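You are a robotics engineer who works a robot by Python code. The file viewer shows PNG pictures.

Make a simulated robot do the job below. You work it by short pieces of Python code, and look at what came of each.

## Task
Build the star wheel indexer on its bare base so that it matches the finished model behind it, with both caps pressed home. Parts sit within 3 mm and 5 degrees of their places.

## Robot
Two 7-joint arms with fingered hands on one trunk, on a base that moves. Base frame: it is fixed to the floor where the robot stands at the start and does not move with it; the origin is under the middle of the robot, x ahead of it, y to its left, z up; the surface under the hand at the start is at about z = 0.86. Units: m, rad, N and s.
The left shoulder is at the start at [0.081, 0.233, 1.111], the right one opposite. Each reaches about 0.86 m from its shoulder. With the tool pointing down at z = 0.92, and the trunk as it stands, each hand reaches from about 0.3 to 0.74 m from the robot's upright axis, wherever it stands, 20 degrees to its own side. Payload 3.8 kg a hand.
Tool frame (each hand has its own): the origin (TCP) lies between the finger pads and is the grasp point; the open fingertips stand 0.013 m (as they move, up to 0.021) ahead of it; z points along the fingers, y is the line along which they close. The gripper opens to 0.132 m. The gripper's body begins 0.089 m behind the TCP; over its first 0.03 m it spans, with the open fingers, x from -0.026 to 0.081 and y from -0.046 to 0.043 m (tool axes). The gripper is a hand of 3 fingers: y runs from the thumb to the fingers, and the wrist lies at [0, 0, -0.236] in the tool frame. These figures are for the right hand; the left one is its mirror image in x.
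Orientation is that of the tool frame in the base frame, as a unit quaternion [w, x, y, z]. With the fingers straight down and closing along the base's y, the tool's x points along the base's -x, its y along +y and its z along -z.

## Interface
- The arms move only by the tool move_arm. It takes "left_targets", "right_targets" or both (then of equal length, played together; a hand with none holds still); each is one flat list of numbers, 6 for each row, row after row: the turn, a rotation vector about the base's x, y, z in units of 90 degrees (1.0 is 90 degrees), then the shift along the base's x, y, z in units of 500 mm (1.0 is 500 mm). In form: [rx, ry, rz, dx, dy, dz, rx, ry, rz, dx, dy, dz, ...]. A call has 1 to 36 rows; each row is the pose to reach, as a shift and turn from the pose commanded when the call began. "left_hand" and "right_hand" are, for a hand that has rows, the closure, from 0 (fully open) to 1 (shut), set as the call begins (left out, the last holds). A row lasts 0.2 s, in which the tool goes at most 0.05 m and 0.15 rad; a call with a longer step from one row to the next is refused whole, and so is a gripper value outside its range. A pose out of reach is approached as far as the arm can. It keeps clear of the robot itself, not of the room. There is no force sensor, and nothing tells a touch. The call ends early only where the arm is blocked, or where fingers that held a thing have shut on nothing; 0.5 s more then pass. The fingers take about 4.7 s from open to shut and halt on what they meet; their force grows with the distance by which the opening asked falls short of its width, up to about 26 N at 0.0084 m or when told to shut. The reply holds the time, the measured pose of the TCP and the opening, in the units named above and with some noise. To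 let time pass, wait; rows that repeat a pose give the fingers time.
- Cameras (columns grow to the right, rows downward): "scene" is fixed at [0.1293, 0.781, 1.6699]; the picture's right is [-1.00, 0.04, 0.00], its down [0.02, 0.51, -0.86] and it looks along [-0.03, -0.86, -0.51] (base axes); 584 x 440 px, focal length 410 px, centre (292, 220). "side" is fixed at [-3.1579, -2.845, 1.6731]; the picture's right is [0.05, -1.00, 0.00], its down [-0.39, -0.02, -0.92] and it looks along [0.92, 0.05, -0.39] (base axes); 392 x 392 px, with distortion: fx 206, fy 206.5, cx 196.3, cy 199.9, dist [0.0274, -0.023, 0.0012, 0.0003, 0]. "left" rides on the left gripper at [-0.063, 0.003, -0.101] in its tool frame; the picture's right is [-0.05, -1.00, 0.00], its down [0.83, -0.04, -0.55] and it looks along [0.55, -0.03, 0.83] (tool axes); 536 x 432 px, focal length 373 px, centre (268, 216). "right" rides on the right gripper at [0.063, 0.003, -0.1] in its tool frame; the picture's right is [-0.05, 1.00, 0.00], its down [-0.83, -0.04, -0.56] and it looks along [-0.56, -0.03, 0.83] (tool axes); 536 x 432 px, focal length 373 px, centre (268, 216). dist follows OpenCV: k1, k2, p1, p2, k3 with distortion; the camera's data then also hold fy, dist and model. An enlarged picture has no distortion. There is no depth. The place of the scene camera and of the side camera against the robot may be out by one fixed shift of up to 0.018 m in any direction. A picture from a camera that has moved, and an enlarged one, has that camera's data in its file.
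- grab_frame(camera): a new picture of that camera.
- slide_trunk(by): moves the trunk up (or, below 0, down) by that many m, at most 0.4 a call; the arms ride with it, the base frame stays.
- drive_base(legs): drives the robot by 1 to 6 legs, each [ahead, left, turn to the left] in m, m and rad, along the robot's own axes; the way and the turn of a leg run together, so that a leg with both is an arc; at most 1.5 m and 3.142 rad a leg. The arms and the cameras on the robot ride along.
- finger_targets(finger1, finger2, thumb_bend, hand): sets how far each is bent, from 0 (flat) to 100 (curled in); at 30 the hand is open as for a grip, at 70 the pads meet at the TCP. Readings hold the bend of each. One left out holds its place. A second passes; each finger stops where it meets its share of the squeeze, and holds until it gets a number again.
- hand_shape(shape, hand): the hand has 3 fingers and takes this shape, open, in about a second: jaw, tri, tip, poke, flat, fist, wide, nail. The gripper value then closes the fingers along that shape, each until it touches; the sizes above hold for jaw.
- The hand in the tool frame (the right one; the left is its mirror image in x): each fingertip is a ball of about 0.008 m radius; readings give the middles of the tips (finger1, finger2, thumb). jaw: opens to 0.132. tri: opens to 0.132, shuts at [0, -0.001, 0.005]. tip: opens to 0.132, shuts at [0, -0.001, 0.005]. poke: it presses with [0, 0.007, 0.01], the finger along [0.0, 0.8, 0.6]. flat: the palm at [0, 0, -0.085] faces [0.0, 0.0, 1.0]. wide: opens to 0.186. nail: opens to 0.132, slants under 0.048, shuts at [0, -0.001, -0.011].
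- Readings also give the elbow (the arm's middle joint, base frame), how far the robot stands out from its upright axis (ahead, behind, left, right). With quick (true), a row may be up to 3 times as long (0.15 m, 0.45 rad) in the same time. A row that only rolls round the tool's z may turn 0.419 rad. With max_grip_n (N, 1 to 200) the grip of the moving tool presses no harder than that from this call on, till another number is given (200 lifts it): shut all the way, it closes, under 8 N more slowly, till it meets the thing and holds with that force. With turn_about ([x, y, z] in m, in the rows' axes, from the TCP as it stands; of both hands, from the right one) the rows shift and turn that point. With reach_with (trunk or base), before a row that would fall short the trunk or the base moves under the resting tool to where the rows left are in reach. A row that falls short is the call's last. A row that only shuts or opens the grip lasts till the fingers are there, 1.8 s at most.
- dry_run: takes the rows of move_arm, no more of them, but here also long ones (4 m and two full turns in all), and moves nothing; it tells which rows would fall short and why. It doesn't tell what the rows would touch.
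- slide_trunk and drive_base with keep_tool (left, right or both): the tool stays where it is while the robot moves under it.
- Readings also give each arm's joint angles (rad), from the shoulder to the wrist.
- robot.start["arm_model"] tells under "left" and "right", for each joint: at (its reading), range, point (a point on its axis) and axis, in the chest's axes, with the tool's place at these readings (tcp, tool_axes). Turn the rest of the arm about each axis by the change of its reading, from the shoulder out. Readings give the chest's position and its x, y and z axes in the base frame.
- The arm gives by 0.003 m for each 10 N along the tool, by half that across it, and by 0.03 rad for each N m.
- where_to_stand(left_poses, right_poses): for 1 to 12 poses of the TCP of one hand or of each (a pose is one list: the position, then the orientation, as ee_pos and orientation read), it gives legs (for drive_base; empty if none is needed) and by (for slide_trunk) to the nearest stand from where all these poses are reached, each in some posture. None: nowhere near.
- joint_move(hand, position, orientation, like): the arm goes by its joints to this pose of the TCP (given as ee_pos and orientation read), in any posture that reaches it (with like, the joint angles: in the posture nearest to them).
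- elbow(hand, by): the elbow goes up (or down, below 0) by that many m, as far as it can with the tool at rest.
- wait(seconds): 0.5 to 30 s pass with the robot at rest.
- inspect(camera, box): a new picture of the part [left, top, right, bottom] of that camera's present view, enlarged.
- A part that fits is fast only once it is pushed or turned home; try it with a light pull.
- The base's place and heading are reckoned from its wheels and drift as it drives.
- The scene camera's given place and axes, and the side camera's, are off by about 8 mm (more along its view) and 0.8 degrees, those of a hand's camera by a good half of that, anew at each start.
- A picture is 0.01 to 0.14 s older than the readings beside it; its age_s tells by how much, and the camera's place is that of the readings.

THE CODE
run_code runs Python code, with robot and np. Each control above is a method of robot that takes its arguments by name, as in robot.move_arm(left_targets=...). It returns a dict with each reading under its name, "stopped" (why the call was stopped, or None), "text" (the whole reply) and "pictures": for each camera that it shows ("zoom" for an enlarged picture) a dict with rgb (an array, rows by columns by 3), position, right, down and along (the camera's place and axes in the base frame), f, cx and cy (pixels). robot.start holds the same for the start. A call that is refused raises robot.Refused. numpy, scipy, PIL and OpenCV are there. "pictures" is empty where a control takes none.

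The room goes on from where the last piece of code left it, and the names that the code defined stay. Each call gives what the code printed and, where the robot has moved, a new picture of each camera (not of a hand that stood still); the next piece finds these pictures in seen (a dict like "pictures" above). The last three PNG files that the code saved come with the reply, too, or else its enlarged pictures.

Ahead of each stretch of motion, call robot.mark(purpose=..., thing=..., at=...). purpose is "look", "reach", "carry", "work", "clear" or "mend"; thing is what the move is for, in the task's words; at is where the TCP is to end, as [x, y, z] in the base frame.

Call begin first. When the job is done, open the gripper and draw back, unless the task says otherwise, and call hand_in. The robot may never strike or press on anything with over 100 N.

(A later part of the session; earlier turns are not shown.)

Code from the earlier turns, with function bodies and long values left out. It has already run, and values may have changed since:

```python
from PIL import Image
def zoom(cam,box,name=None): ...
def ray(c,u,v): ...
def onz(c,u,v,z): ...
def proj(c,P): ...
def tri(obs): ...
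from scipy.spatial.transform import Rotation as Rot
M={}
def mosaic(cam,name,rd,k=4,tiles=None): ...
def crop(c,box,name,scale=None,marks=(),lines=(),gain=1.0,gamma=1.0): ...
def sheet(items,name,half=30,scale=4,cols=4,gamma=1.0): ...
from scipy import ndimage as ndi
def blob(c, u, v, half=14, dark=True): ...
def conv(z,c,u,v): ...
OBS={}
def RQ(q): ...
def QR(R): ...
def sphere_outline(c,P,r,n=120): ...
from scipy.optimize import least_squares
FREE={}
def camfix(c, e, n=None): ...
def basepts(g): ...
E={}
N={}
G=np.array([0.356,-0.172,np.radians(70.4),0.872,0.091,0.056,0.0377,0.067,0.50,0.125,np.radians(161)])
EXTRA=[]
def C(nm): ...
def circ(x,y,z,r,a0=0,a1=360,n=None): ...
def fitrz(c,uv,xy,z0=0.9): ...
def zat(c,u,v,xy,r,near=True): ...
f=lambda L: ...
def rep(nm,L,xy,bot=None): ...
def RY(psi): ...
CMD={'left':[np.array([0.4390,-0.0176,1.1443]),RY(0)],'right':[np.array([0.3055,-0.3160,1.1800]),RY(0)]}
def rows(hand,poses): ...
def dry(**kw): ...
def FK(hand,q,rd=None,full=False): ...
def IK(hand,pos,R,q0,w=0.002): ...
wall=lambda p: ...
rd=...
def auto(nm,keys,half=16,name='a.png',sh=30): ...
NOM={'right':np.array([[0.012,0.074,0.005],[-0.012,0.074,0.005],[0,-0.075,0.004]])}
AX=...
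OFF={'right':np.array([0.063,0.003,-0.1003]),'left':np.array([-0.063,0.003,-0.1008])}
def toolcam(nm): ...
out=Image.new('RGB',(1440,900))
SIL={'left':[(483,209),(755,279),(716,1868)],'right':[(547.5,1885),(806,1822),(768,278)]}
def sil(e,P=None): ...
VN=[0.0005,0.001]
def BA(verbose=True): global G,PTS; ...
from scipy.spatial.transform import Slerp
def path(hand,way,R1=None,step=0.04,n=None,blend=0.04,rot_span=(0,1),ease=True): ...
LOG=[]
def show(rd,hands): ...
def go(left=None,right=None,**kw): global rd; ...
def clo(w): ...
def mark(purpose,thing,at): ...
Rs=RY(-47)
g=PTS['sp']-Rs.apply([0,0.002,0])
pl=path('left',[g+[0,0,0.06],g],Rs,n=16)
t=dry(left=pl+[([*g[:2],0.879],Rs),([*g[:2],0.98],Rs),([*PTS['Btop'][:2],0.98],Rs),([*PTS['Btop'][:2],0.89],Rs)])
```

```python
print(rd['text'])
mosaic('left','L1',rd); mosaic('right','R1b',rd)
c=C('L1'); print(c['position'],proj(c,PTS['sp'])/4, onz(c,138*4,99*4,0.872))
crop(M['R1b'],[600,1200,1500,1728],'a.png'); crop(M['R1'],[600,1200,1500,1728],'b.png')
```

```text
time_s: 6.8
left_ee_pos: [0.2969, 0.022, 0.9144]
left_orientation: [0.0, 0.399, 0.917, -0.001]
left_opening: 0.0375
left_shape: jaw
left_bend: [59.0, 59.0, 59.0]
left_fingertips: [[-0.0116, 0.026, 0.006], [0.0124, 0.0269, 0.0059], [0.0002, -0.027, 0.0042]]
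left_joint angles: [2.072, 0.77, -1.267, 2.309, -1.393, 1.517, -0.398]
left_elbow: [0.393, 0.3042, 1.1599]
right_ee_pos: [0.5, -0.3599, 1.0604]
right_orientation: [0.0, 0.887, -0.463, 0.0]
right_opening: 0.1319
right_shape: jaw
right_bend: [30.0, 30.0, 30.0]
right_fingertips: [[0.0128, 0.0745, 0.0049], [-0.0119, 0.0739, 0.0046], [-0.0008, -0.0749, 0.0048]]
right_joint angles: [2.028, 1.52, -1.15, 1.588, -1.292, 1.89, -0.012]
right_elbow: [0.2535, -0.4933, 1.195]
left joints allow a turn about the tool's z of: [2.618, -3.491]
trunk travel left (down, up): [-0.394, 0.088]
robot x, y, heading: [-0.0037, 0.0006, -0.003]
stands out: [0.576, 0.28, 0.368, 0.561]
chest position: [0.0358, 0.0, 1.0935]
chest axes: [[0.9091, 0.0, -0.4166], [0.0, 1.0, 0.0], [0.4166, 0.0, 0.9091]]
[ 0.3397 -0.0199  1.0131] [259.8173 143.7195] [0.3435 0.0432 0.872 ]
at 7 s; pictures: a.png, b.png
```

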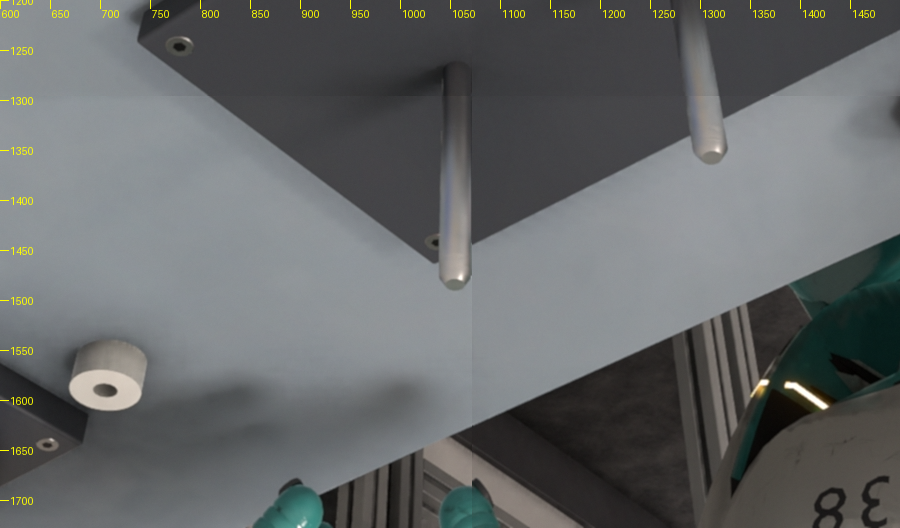

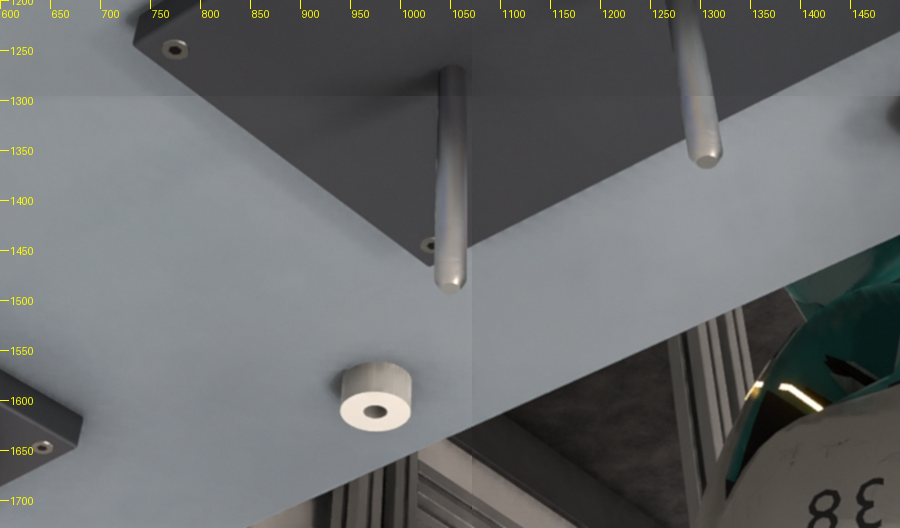

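```python
def setdp(nm):
    c=M[nm];h=c['cam'];p,R=CMD[h]
    est=(2*p+c['ee']+FK(h,rd[h+'_joint angles'],rd)[0]*0.5+(c['position']-R.apply(OFF[h])))/4.5
    c['dp']=est+R.apply(OFF[h])-c['position']; c['cmd']=(p.copy(),R)
setdp('L1');setdp('R1b')
FREE['sp2']=np.array([0.3435,0.0432,0.872])
auto('R1b',['s++','s+-','s--','m--','sp2','star','drv'],half=30)
OBS['L1','sp2']=tuple(blob(M['L1'],138*4,99*4,half=62))
sheet([('sp2',M['L1'],*OBS['L1','sp2'])],'b.png',half=170,scale=2,cols=1)
Image.fromarray(np.hstack([M['R1']['rgb'][::4,::4],M['R1b']['rgb'][::4,::4]])).save('c.png')
```

```text
s++ [ 779.4 1246.9] [-2.4  2.5]
s+- [1329.7  908.6] [-2.6  3.1]
fail s--
s-- [1563.5 1172.6] [0. 0.]
m-- [ 647.5 1645.2] [-1.2  2. ]
fail sp2
sp2 [ 839.2 1597.3] [0. 0.]
star [951.7 518.3] [-4.3  3.8]
drv [ 349.4 1027.1] [-4.1  3.4]
Traceback (most recent call last):
  File "code23", line 9, in <module>
    OBS['L1','sp2']=tuple(blob(M['L1'],138*4,99*4,half=62))
                    ~~~~~^^^^^^^^^^^^^^^^^^^^^^^^^^^^^^^^^^
TypeError: 'NoneType' object is not iterable
at 7 s; pictures: a.png
```

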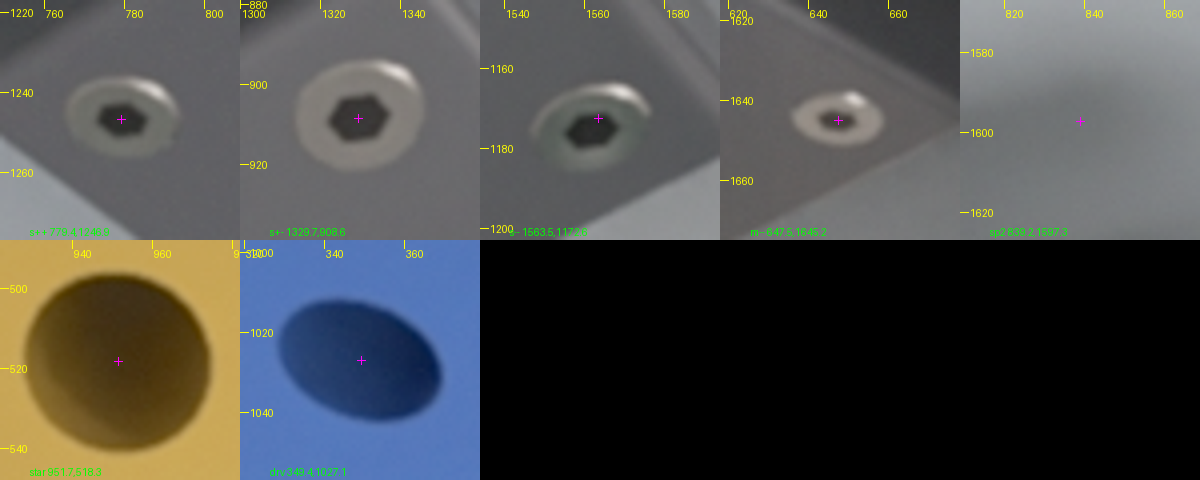

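```python
a=robot.grab_frame(camera='left')['pictures']['left']['rgb'];b=robot.grab_frame(camera='right')['pictures']['right']['rgb']
Image.fromarray(np.vstack([np.hstack([M['L1']['rgb'][::4,::4],M['R1b']['rgb'][::4,::4]]),np.hstack([a,b])])).save('c.png')
OBS['R1b','s--']=(1561.8,1175.6)
OBS['R1b','sp2']=tuple(blob(M['R1b'],705,1590,half=18)); print(onz(C('R1b'),*OBS['R1b','sp2'],0.872))
```

```text
[0.3841 0.0632 0.872 ]
at 7 s; pictures: c.png
```

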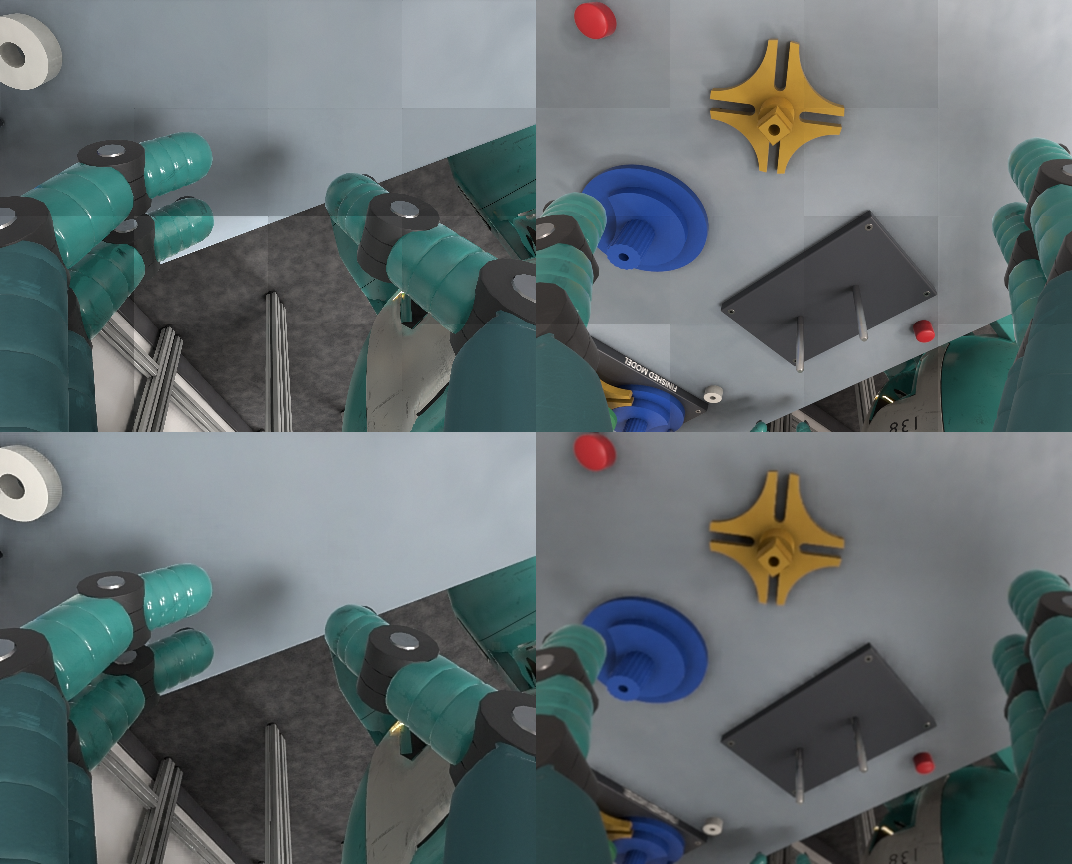

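```python
def snap(c,X,Xn,w=8,sig=1.2,chan=None):
    # X model pts, Xn the same pts moved a bit along the curve
    p=proj(c,X);t=proj(c,Xn)-p;t/=np.linalg.norm(t,axis=1)[:,None];nrm=np.stack([t[:,1],-t[:,0]],1)
    s=np.arange(-w-3,w+3.01,0.5);H,W=c['rgb'].shape[:2]
    prof=0
    for off in (-2,-1,0,1,2):
        q=p[:,None,:]+nrm[:,None,:]*s[None,:,None]+t[:,None,:]*off
        prof=prof+np.stack([ndi.map_coordinates(c['rgb'][...,k],[q[...,1]-.5,q[...,0]-.5],order=1,output=float) for k in range(3)],-1)/5
    if chan is not None: prof=(prof@np.array(chan,float))[...,None]
    g=np.linalg.norm(ndi.gaussian_filter1d(prof,sig*2,axis=1,order=1),axis=2); g[:,np.abs(s)>w]=0
    i=g.argmax(1); e=p+nrm*s[i][:,None]
    ok=(p[:,0]>w+4)&(p[:,0]<W-w-4)&(p[:,1]>w+4)&(p[:,1]<H-w-4)&(g.max(1)>0.4)&(np.abs(s[i])<w-0.4)
    return e,nrm,ok
def fitmodel(views,p0,ws=(12,6,3),prior=None,chan=None):
    # views: list of (cam, fn(p,eps)->pts)
    p=np.array(p0,float)
    for w in ws:
        S=[snap(c,fn(p,0),fn(p,1),w,chan=chan) for c,fn in views]
        def res(x):
            r=[(((proj(c,fn(x,0))-e)*n).sum(1))[ok] for (c,fn),(e,n,ok) in zip(views,S)]
            if prior: r.append(np.array(prior(x)))
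            return np.concatenate(r)
        s=least_squares(res,p,loss='cauchy',f_scale=max(0.7,w/5),x_scale=0.001);p=s.x
    return p,float(np.median(np.abs(s.fun))),len(s.fun)
def arc(x,y,z,r,eps,a0=0,a1=357): return circ(x,y,z,r,a0+eps*0.1,a1+eps*0.1,n=max(6,int((a1-a0)/3)))
def seg(a,b,eps,n=12):
    t=np.linspace(0.12,0.88,n)[:,None]+eps*0.001; return np.array(a)*(1-t)+np.array(b)*t
def over(c,X,name,pad=60,**k):
    X=X if isinstance(X,list) else [X]
    p=proj(c,np.vstack(X)); lo=np.maximum(p.min(0)-pad,0);hi=np.minimum(p.max(0)+pad,c['rgb'].shape[1::-1])
    return crop(c,[*lo,*hi],name,lines=[proj(c,x) for x in X],**k)
spm=lambda p,e:np.vstack([arc(p[0],p[1],0.872,p[2],e),arc(p[0],p[1],0.872,p[3],e)])
c=C('L1'); x=onz(c,13*4,55*4,0.872)
p,e,n=fitmodel([(c,spm)],[*x[:2],0.012,0.00425]);print(p,e,n); over(c,spm(p,0),'a.png')
OBS['L1','sp2']=tuple(proj(c,[p[0],p[1],0.872]))
EXTRA.append(lambda e,P:[(P['sp'][2]-P['sp2'][2])/0.0001])
BA();print(PTS['sp2'])
crop(M['L1'],[250,450,1850,1200],'b.png',scale=0.8)
crop(M['R1b'],[820,1620,1160,1728],'c.png',scale=3,lines=[sphere_outline(C('R1b'),CMD['left'][0]+CMD['left'][1].apply(t),0.008) for t in rd['left_fingertips']])
```

```text
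[0.3832 0.0624 0.012  0.0042] 0.015244956233395796 165
cost 13.6 n 72
G [ 0.3532 -0.1721  1.232   0.8734  0.091   0.056   0.0375  0.0667  0.4927  0.1254  2.8129] 
sd [0.0003 0.0004 0.0018 0.0012 0.0002 0.0001 0.0001 0.0002 0.0008 0.0007 0.0023]
left [-0.0007  0.0012  0.0026 -0.0005  0.0072 -0.004 ] [0.0004 0.0007 0.0011 0.0017 0.0016 0.0016]
right [ 0.0016 -0.0011 -0.0012  0.009  -0.0007  0.0027] [0.0005 0.0007 0.001  0.0009 0.0013 0.0016]
scene [-0.0008  0.0115 -0.008   0.0008  0.0095 -0.0032] [0.0029 0.0026 0.0026 0.0018 0.0023 0.0022]
A [ 0.3657 -0.1367  0.9402] B [ 0.3408 -0.2074  0.9402]
[0.3844 0.0619 0.8723]
at 7 s; pictures: a.png, b.png, c.png
```

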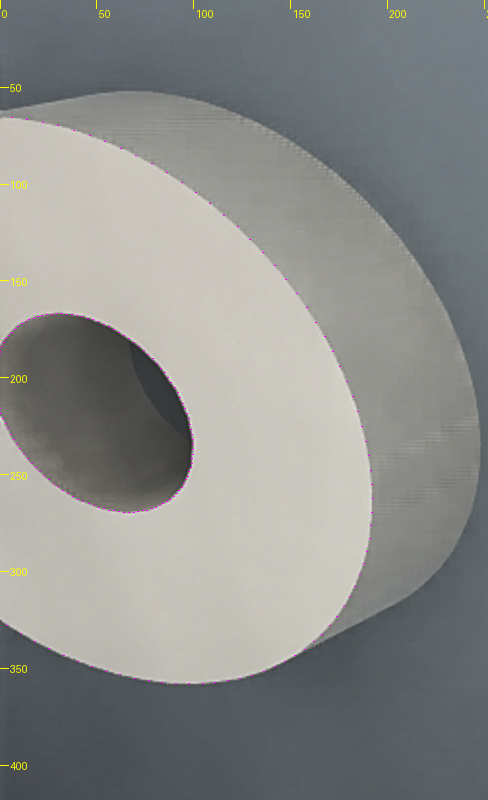

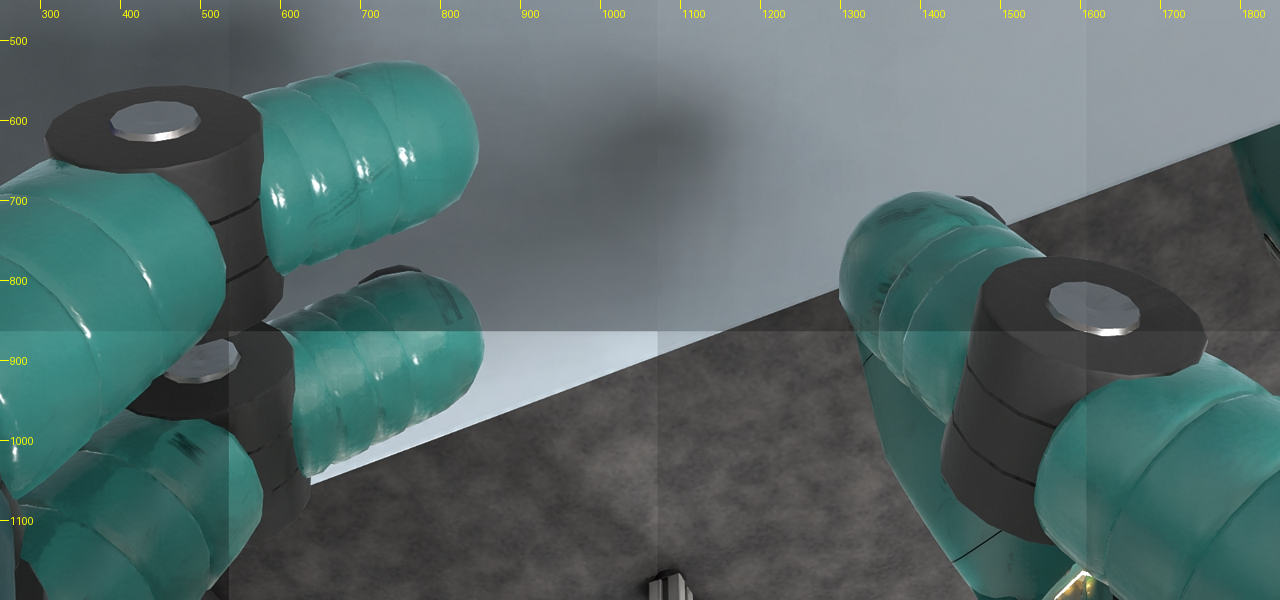

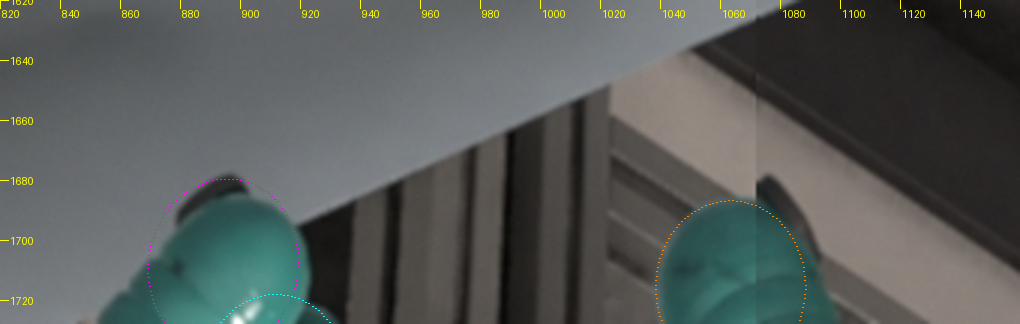

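```python
c=C('L1'); s=PTS['sp2']
print(fitmodel([(c,lambda p,e:arc(s[0],s[1],s[2]-p[0],0.012,e,190,290))],[0.011]))
Rs=RY(-108.8); g=PTS['sp2']-Rs.apply([0,0.002,0]); g[2]=0.897
pl=path('left',[[*g[:2],0.92],g],Rs,blend=0.02,rot_span=(0,0.9))
t=dry(left=pl+[([*g[:2],0.876],Rs),([*g[:2],0.98],Rs),([*PTS['Btop'][:2],0.98],Rs),([*PTS['Btop'][:2],0.89],Rs)]); print(len(pl),t)
if t.startswith('every'):
    mark('reach','spacer',[*g[:2],0.876]); go(left=pl)
```

```text
(array([0.011]), 0.0, 33)
12 every row is in reach
left fingertips at the last pose, as now bent (base frame): [[0.361, -0.227, 0.886], [0.369, -0.204, 0.886], [0.315, -0.199, 0.887]]
t 9.8 stopped None chest [0.0357, 0.0, 1.0936] [-0.0037, 0.0006, -0.003]
left cmd [0.3825 0.0626 0.897 ] ee-cmd mm [-1.  -0.4 -0.1] fk-cmd [-0.9 -0.5 -0.3] rot mrad [ 0.5  2.8 -0.1]
  open 0.0375 bend [59.0, 59.0, 59.0] tips [[-0.0116, 0.026, 0.006], [0.0124, 0.0269, 0.0059], [0.0002, -0.027, 0.0042]] q [1.911, 0.916, -1.223, 2.149, -1.473, 1.587, -1.812]
NOTE ["left joints allow a turn about the tool's z of: [1.047, -4.887]"]
at 10 s; pictures: scene, left, side
```

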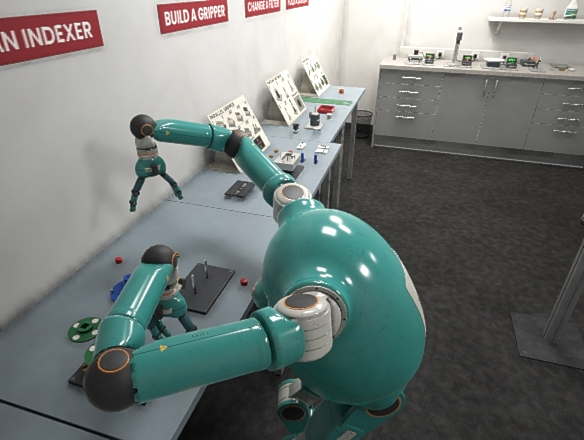

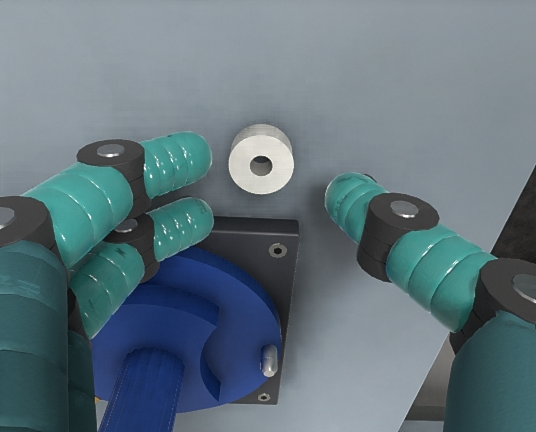

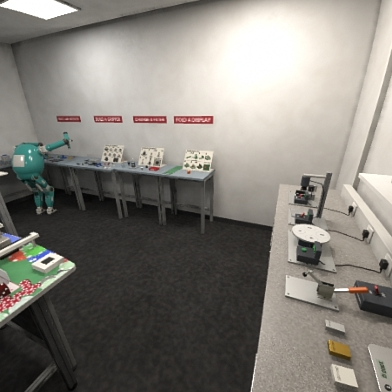

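```python
mosaic('left','L2',rd);setdp('L2'); mosaic('scene','S1',rd,tiles=[(0,2),(1,2),(1,3)])
c=C('L2');p,e,n=fitmodel([(c,spm)],[*PTS['sp2'][:2],0.012,0.00425],ws=(25,12,6,3));print(p,e,n)
OBS['L2','sp2']=tuple(proj(c,[p[0],p[1],0.872]))
auto('L2',['m--','m-+'],half=30,sh=40)
auto('S1',['s++','s+-','s--','s-+'],half=10,name='b.png')
BA();print(PTS['sp2'])
tc=toolcam('L2'); o,d=ray(tc,*OBS['L2','sp2']); D=np.linalg.norm(PTS['sp2']-C('L2')['position']); print('tool',o+d*D)
crop(M['S1'],[560,1020,1040,1420],'c.png',gamma=0.7)
```

```text
[0.3837 0.0625 0.012  0.0042] 0.009177147377912788 238
m-- [1111.1 1004.1] [ 8.  -1.5]
m-+ [1055.5 1591.2] [ 6.8 -4.1]
fail s++
s++ [ 673.6 1205.5] [0. 0.]
s+- [ 796.1 1058.6] [-0.2  0.3]
fail s--
s-- [ 925.1 1084.2] [0. 0.]
s-+ [ 816.2 1238.4] [-0.2  0.1]
cost 15.9 n 82
G [ 0.3531 -0.1719  1.2321  0.8731  0.091   0.056   0.0375  0.0668  0.4927  0.1258  2.8135] 
sd [0.0003 0.0003 0.0015 0.0012 0.0001 0.0001 0.0001 0.0002 0.0005 0.0005 0.0019]
left [-0.0009  0.0012  0.0026 -0.0011  0.0072 -0.004 ] [0.0004 0.0007 0.001  0.0015 0.0015 0.0015]
right [ 0.0017 -0.0012 -0.0012  0.0091 -0.0007  0.0026] [0.0005 0.0006 0.001  0.0009 0.0012 0.0014]
scene [-0.0005  0.0118 -0.0092  0.0009  0.0096 -0.0033] [0.0026 0.0024 0.002  0.0016 0.002  0.002 ]
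A [ 0.3656 -0.1365  0.9399] B [ 0.3407 -0.2073  0.9399]
[0.3844 0.0624 0.8719]
tool [0.0006 0.0022 0.0253]
at 10 s; pictures: a.png, b.png, c.png
```

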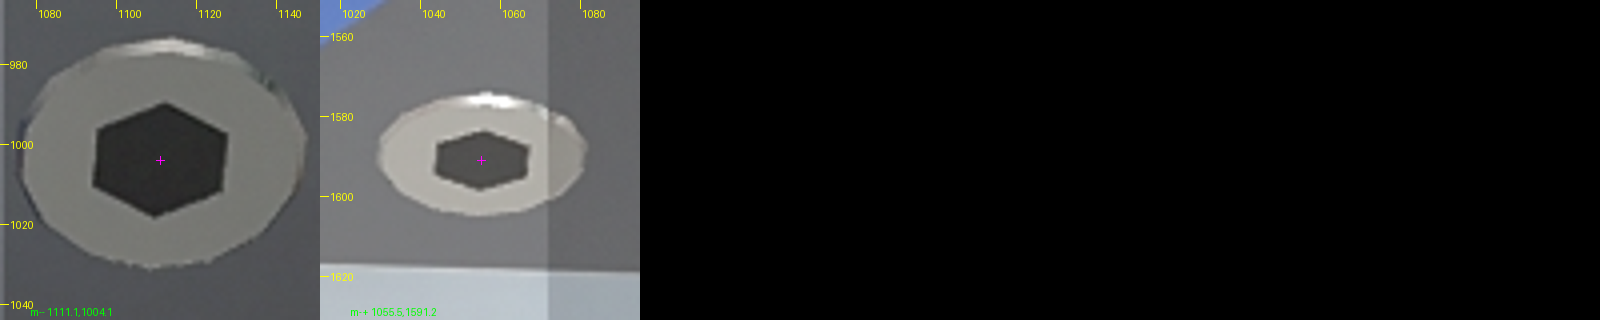

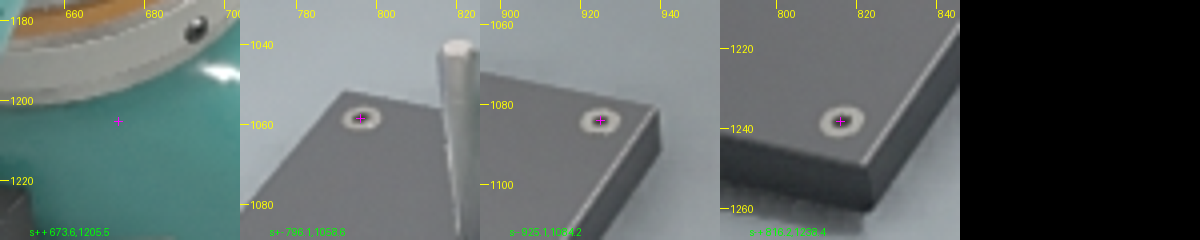

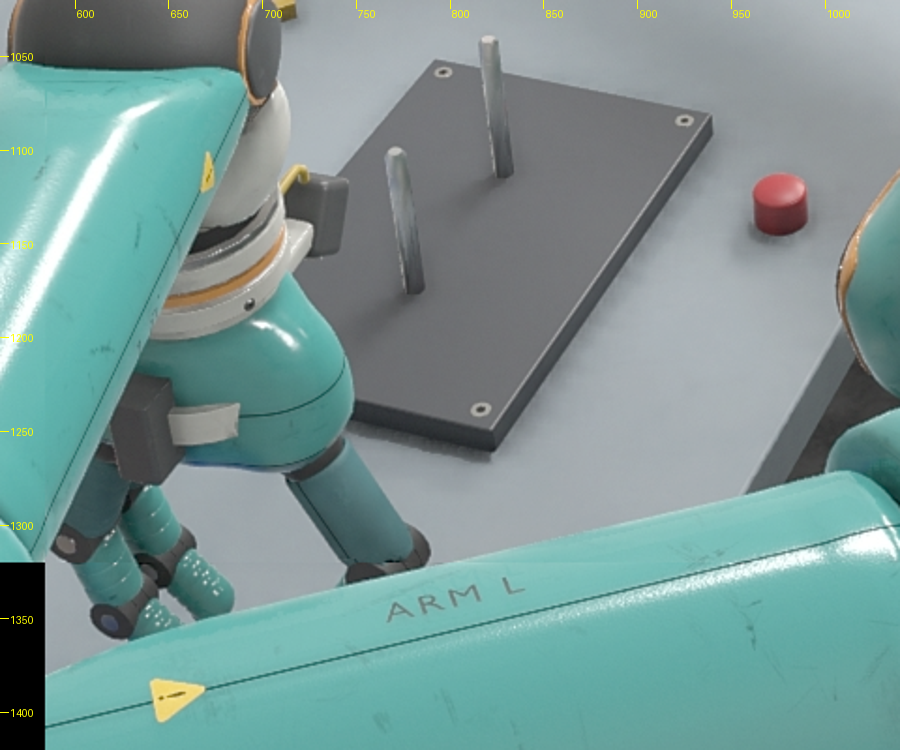

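```python
g=CMD['left'][0]+Rs.apply([0.0004,0.0002,0]); g[2]=0.8757
mark('reach','spacer',g)
go(left=path('left',[g],step=0.008))
go(left=[(g,Rs)],left_hand=1.0,max_grip_n=8)
```

```text
t 11.1 stopped None chest [0.0357, 0.0, 1.0936] [-0.0037, 0.0006, -0.003]
left cmd [0.3828 0.0629 0.8757] ee-cmd mm [-1.   0.4  0.5] fk-cmd [-0.6 -0.1  0.3] rot mrad [ 0.5  2.8 -0.1]
  open 0.0375 bend [59.0, 59.0, 59.0] tips [[-0.0116, 0.026, 0.006], [0.0124, 0.0269, 0.0059], [0.0002, -0.027, 0.0042]] q [1.874, 0.908, -1.25, 2.154, -1.527, 1.564, -1.808]
NOTE ["left joints allow a turn about the tool's z of: [1.047, -4.712]"]
t 12.7 stopped None chest [0.0357, 0.0, 1.0936] [-0.0037, 0.0006, -0.003]
left cmd [0.3828 0.0629 0.8757] ee-cmd mm [-1.   0.3  0.5] fk-cmd [-1.1 -0.7  0.2] rot mrad [-1.2  1.6 -0.1]
  open 0.0184 bend [66.0, 65.0, 65.0] tips [[-0.0122, 0.0158, 0.0035], [0.0122, 0.016, 0.005], [-0.0002, -0.016, 0.0027]] q [1.874, 0.906, -1.25, 2.154, -1.527, 1.564, -1.808]
NOTE ["left joints allow a turn about the tool's z of: [1.047, -4.712]"]
at 13 s; pictures: scene, left, side
```

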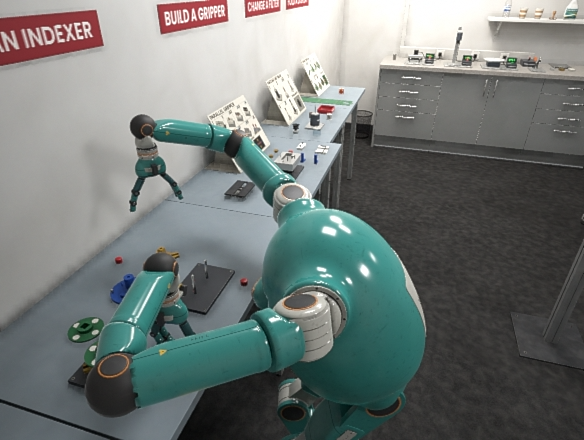

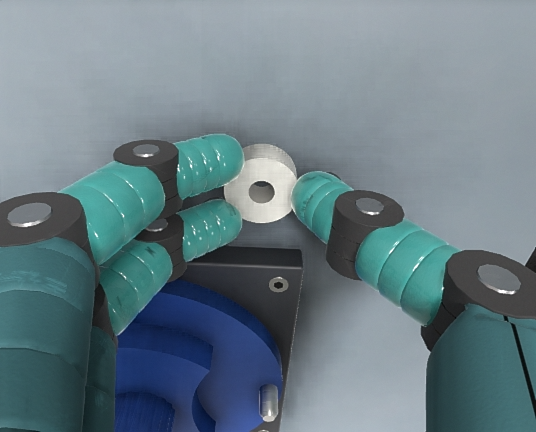

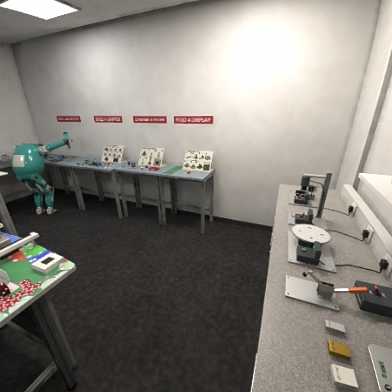

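```python
mosaic('left','L3',rd);setdp('L3')
z=zoom('right',[135,360,224,432]); Image.fromarray(z['rgb'][::-1,::-1]).resize((1072,864),Image.BICUBIC).save('b.png')
def place(p,X,R=None):
    # p: x,y,z,tilt a,b (tool frame, z down); X in part coords with z up
    Q=Rot.from_rotvec([p[3],p[4],0])*Rot.from_euler('z',p[5] if len(p)>5 else 0)
    return np.array(p[:3])+Q.apply(X*[-1,1,-1])
spt=lambda p,e:place(p,np.vstack([arc(0,0,0,0.012,e,-60,25),arc(0,0,0,0.012,e,130,250),arc(0,0,0,0.0042,e),arc(0,0,-0.011,0.012,e,-55,20)]))
tc=toolcam('L3');p,e,n=fitmodel([(tc,spt)],[0,0.002,0.004,0,0],ws=(20,10,5,3));print(p,e,n)
over(tc,spt(p,0),'a.png',pad=200); pL3=p
```

```text
[-0.0004  0.0018  0.0043 -0.0082 -0.0021] 0.01800437954304172 205
at 13 s; pictures: b.png, a.png
```

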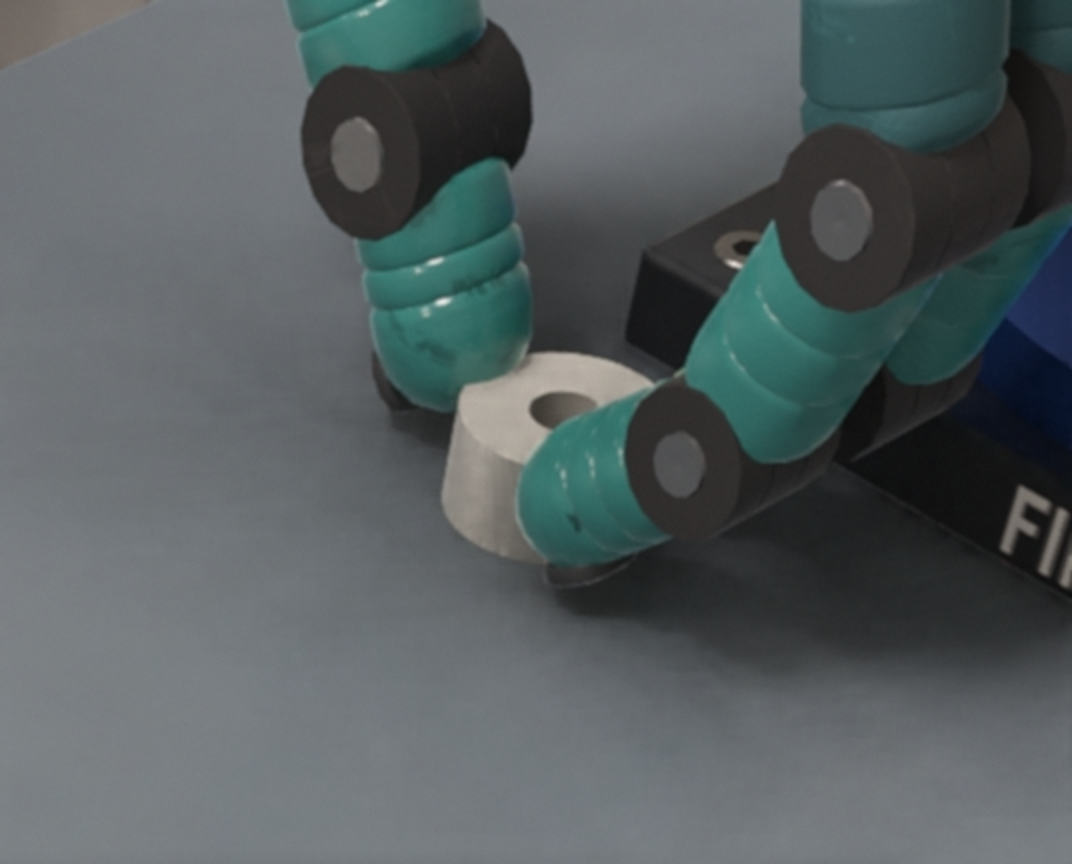

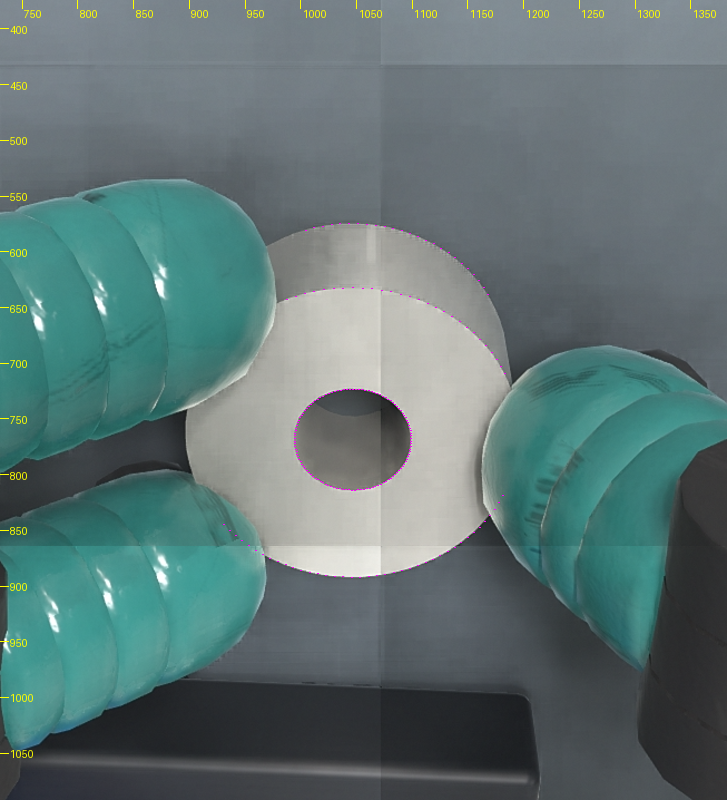

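```python
B_=PTS['Btop']
mark('carry','spacer',[*(B_-Rs.apply([0,0.0018,0]))[:2],0.888])
go(left=path('left',[g+[0,0,0.012]],step=0.007))
mosaic('left','L4',rd,tiles=[(1,1),(2,1),(1,2),(2,2)]);setdp('L4')
tc=toolcam('L4');p,e,n=fitmodel([(tc,spt)],pL3,ws=(20,10,5,3));print(p,e,n)
over(tc,spt(p,0),'a.png',pad=200); pL4=p
```

```text
t 13.8 stopped None chest [0.0357, 0.0, 1.0936] [-0.0037, 0.0006, -0.003]
left cmd [0.3828 0.0629 0.8877] ee-cmd mm [-0.5  1.2  1.8] fk-cmd [-0.5  0.2  0. ] rot mrad [-1.2  1.6 -0.1]
  open 0.013 bend [68.0, 68.0, 67.0] tips [[-0.0117, 0.012, 0.0047], [0.0121, 0.0126, 0.004], [-0.0003, -0.0123, 0.0031]] q [1.892, 0.915, -1.232, 2.152, -1.497, 1.578, -1.81]
NOTE ["left joints allow a turn about the tool's z of: [1.047, -4.887]"]
[-0.0018  0.0021  0.0038  0.1446 -0.0622] 1.092728402819295 124
at 14 s; pictures: scene, left, side, a.png
```

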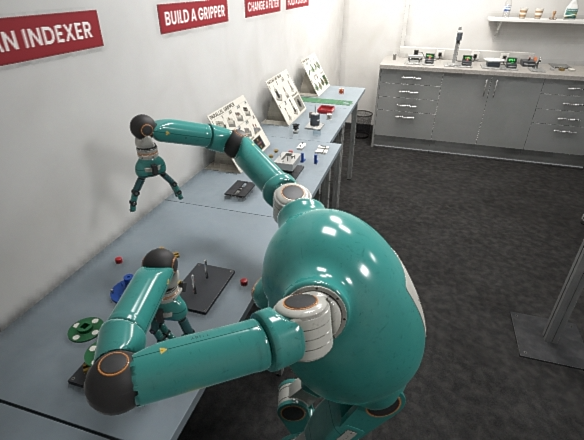

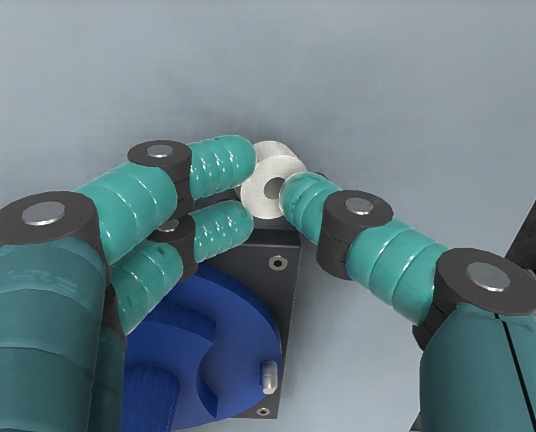

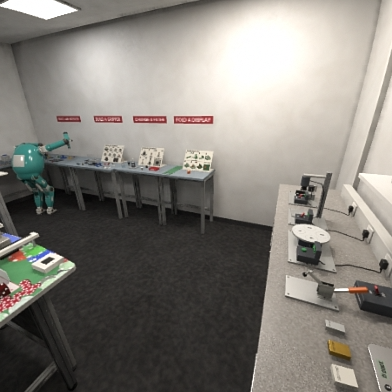

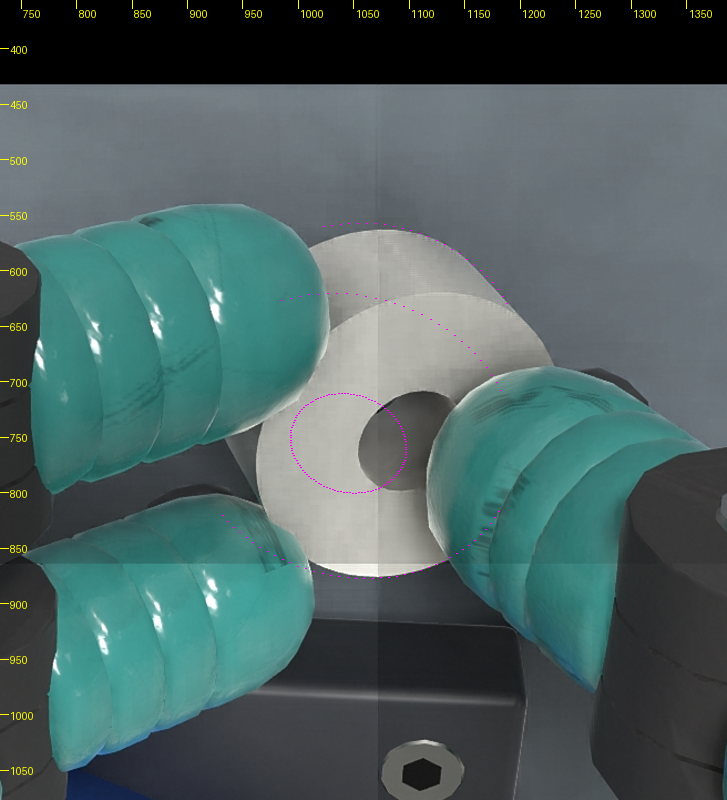

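```python
z=zoom('right',[135,360,224,432]); Image.fromarray(z['rgb'][::-1,::-1]).resize((1072,864),Image.BICUBIC).save('b.png')
best=None
for a in (0.35,0.45,0.55):
    for y in (-0.001,-0.002,-0.003):
        for zz in (0.006,0.008):
            p,e,n=fitmodel([(tc,spt)],[-0.0004,y,zz,-a,0],ws=(20,10,5,3))
            if best is None or e<best[1]: best=(p,e,n)
print(best); over(tc,spt(best[0],0),'a.png',pad=200)
print('lowest',place(best[0],arc(0,0,-0.011,0.012,0))[:,2].max())
```

```text
(array([-0.0005, -0.0027,  0.0071, -0.3521, -0.0175]), 0.11607180809935205, 186)
lowest 0.021563092862161584
at 14 s; pictures: b.png, a.png
```

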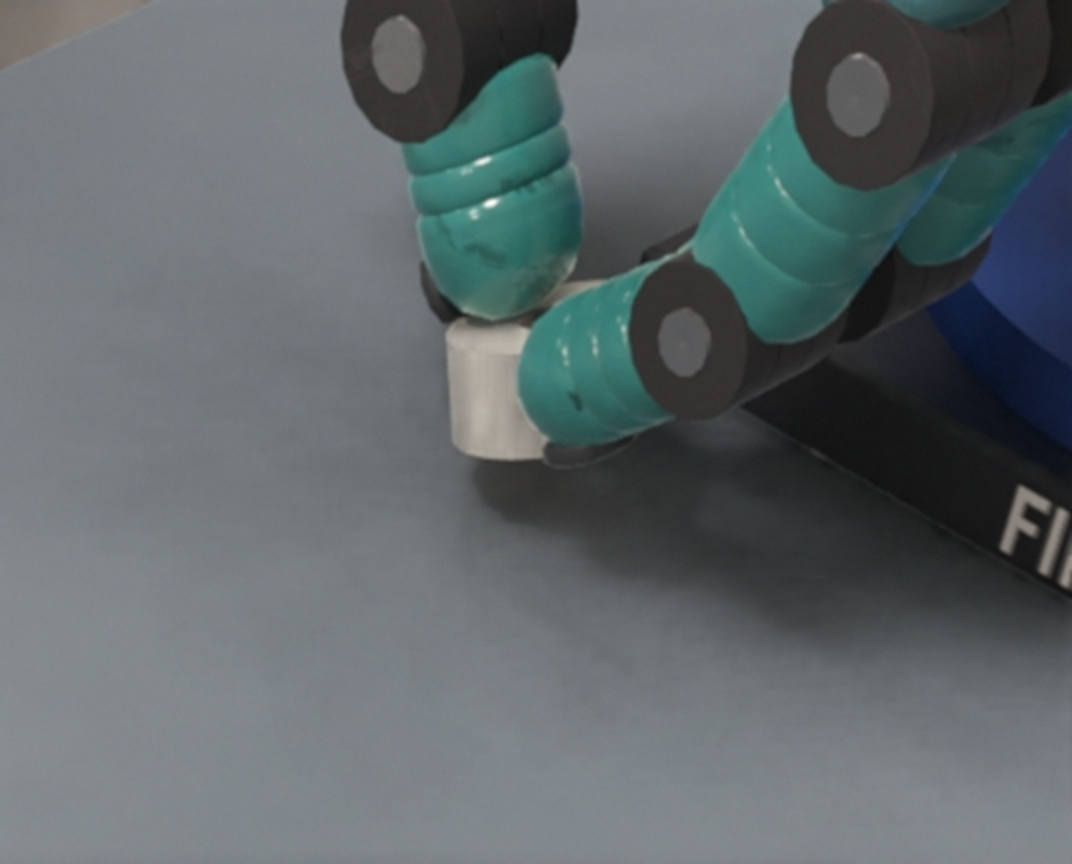

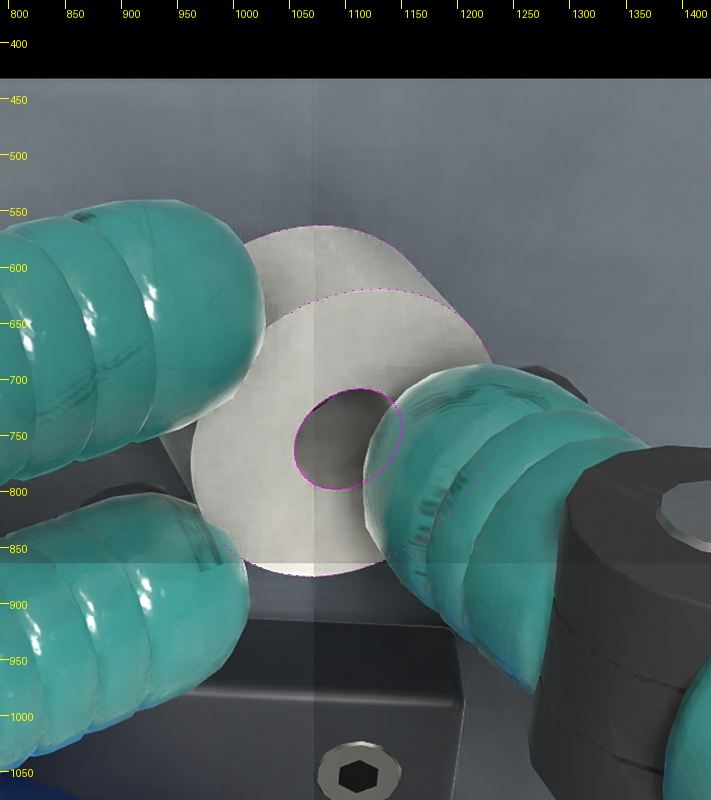

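```python
g1=CMD['left'][0]+[0,0,-0.0052]
mark('mend','spacer',g1)
go(left=path('left',[g1],n=2,ease=False))
go(left=[(g1,Rs)]*3+[(g1+[0,0,dz],Rs) for dz in (0.002,0.006,0.010)],left_hand=clo(0.045))
rd=robot.hand_shape(shape='nail',hand='left'); show(rd,['left'])
```

```text
t 14.5 stopped None chest [0.0357, 0.0, 1.0936] [-0.0037, 0.0006, -0.003]
left cmd [0.3828 0.0629 0.8825] ee-cmd mm [ 0.3 -1.6 -0.5] fk-cmd [-1.  -0.9 -0.3] rot mrad [-1.2  1.6 -2.9]
  open 0.0107 bend [69.0, 68.0, 67.0] tips [[-0.0115, 0.0107, 0.004], [0.0122, 0.0102, 0.0044], [-0.0003, -0.0123, 0.0031]] q [1.883, 0.908, -1.239, 2.152, -1.511, 1.573, -1.81]
NOTE ["left joints allow a turn about the tool's z of: [1.047, -4.712]"]
t 16.8 stopped None chest [0.0357, 0.0, 1.0936] [-0.0037, 0.0006, -0.003]
left cmd [0.3828 0.0629 0.8925] ee-cmd mm [ 0.4 -0.1  0.4] fk-cmd [-0.1  0.   0.6] rot mrad [ 0.5  2.8 -0.1]
  open 0.0443 bend [56.0, 57.0, 57.0] tips [[-0.0119, 0.0311, 0.0048], [0.0117, 0.0294, 0.0069], [0.0004, -0.0312, 0.0039]] q [1.899, 0.916, -1.222, 2.149, -1.485, 1.587, -1.813]
NOTE ["left joints allow a turn about the tool's z of: [1.047, -4.887]"]
t 17.7 stopped None chest [0.0357, 0.0, 1.0936] [-0.0037, 0.0006, -0.003]
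left cmd [0.3828 0.0629 0.8925] ee-cmd mm [0.1 0.2 0.9] fk-cmd [-0.   0.4 -0.3] rot mrad [ 0.5  2.8 -0.1]
  open 0.1309 bend [31.0, 31.0, 32.0] tips [[-0.0114, 0.0732, 0.006], [0.0119, 0.0728, 0.006], [0.0002, -0.0725, 0.005]] q [1.897, 0.916, -1.223, 2.149, -1.487, 1.587, -1.815]
at 18 s; pictures: scene, left, side
```

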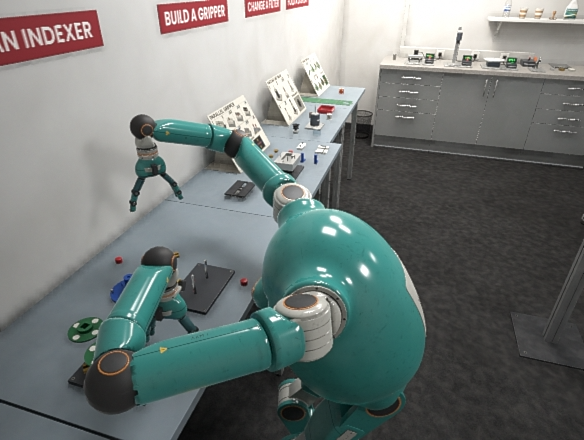

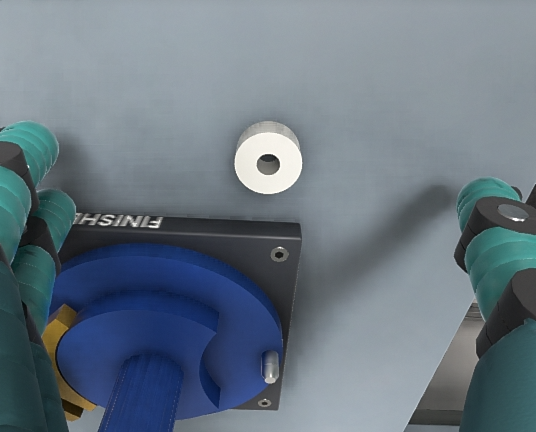

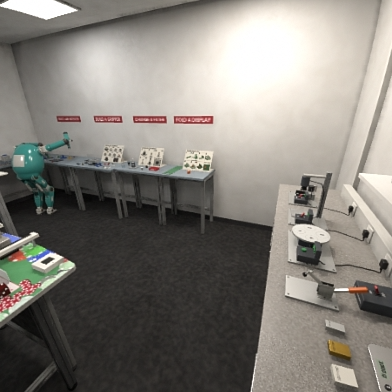

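```python
mosaic('left','L5',rd);setdp('L5')
c=C('L5');x=onz(c,268.5*4,164.5*4,0.872);p,e,n=fitmodel([(c,spm)],[*x[:2],0.012,0.00425],ws=(12,6,3));print(p,e,n)
FREE['sp3']=np.array([p[0],p[1],0.872]);OBS['L5','sp3']=tuple(proj(c,FREE['sp3']))
auto('L5',['m--','m-+'],half=30,sh=40,name='c.png')
EXTRA.append(lambda e,P:[(P['sp'][2]-P['sp3'][2])/0.0001])
BA(False);print(PTS['sp3'],N['L5'])
g=PTS['sp3']-Rs.apply([0,0.001,0]);g[2]=0.890
mark('mend','spacer',g)
go(left=path('left',[g],n=16,ease=False),left_hand=clo(0.034))
```

```text
[0.3808 0.0619 0.0121 0.0042] 0.004332113243959341 238
m-- [1080.7 1019.4] [-24.6   0.2]
m-+ [1058.2 1614. ] [8.3 1.6]
[0.3791 0.062  0.8721] [-0.0015  0.0004 -0.0004  0.0003  0.0012 -0.0101]
t 23.1 stopped None chest [0.0357, 0.0, 1.0936] [-0.0037, 0.0006, -0.003]
left cmd [0.3781 0.0624 0.89  ] ee-cmd mm [-1.3 -0.3  1.5] fk-cmd [-0.3 -0.9  0.1] rot mrad [ 0.5  2.8 -0.1]
  open 0.0343 bend [64.0, 64.0, 48.0] tips [[-0.0119, 0.0247, -0.0114], [0.0122, 0.0246, -0.011], [0.0006, -0.027, -0.0111]] q [1.895, 0.909, -1.225, 2.162, -1.491, 1.585, -1.794]
NOTE ["left joints allow a turn about the tool's z of: [1.222, -4.712]"]
at 23 s; pictures: scene, left, side, c.png
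```

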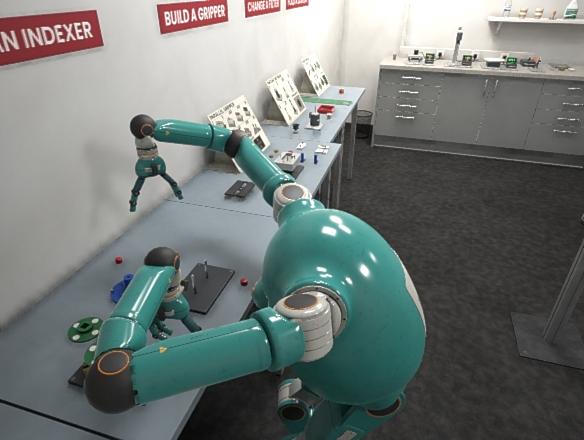

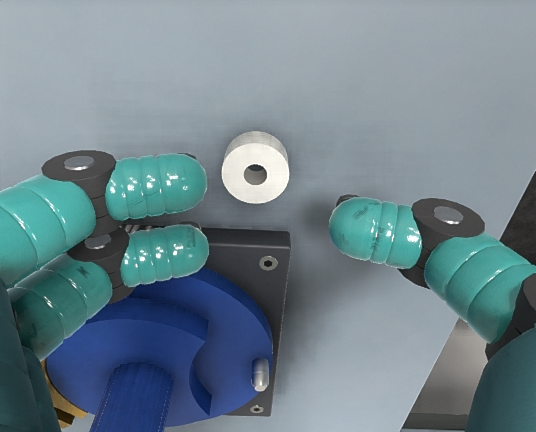

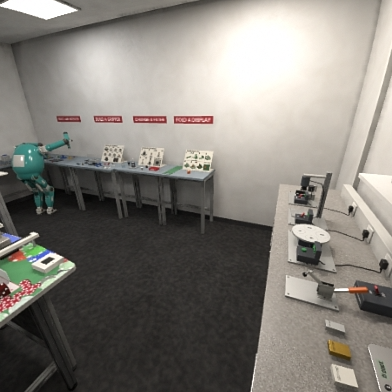

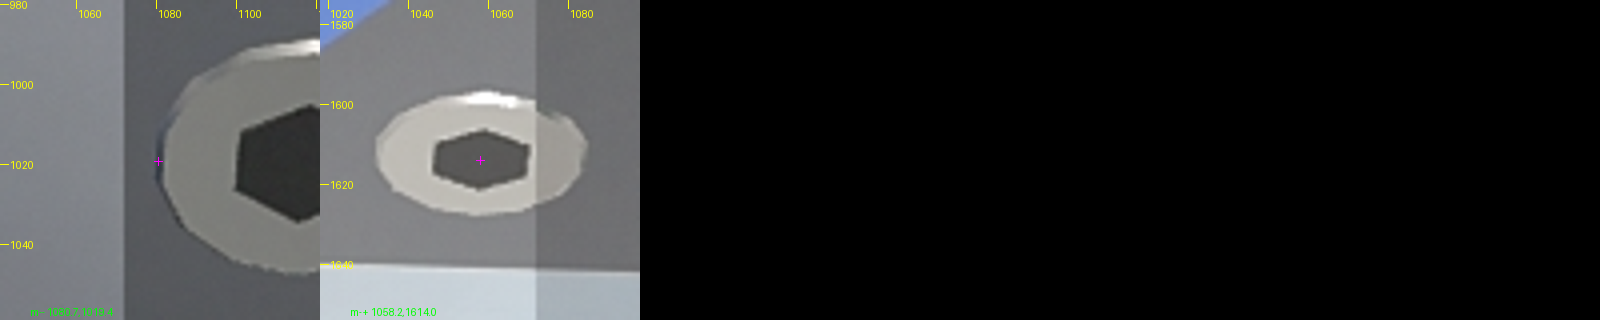

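```python
ZN=zoom('right',[135,360,224,432]); Image.fromarray(ZN['rgb'][::-1,::-1]).resize((1072,864),Image.BICUBIC).save('b.png')
mosaic('left','L6',rd);setdp('L6'); crop(M['L6'],[400,400,1750,1250],'a.png',scale=0.9)
```

```text
at 23 s; pictures: b.png, a.png
```

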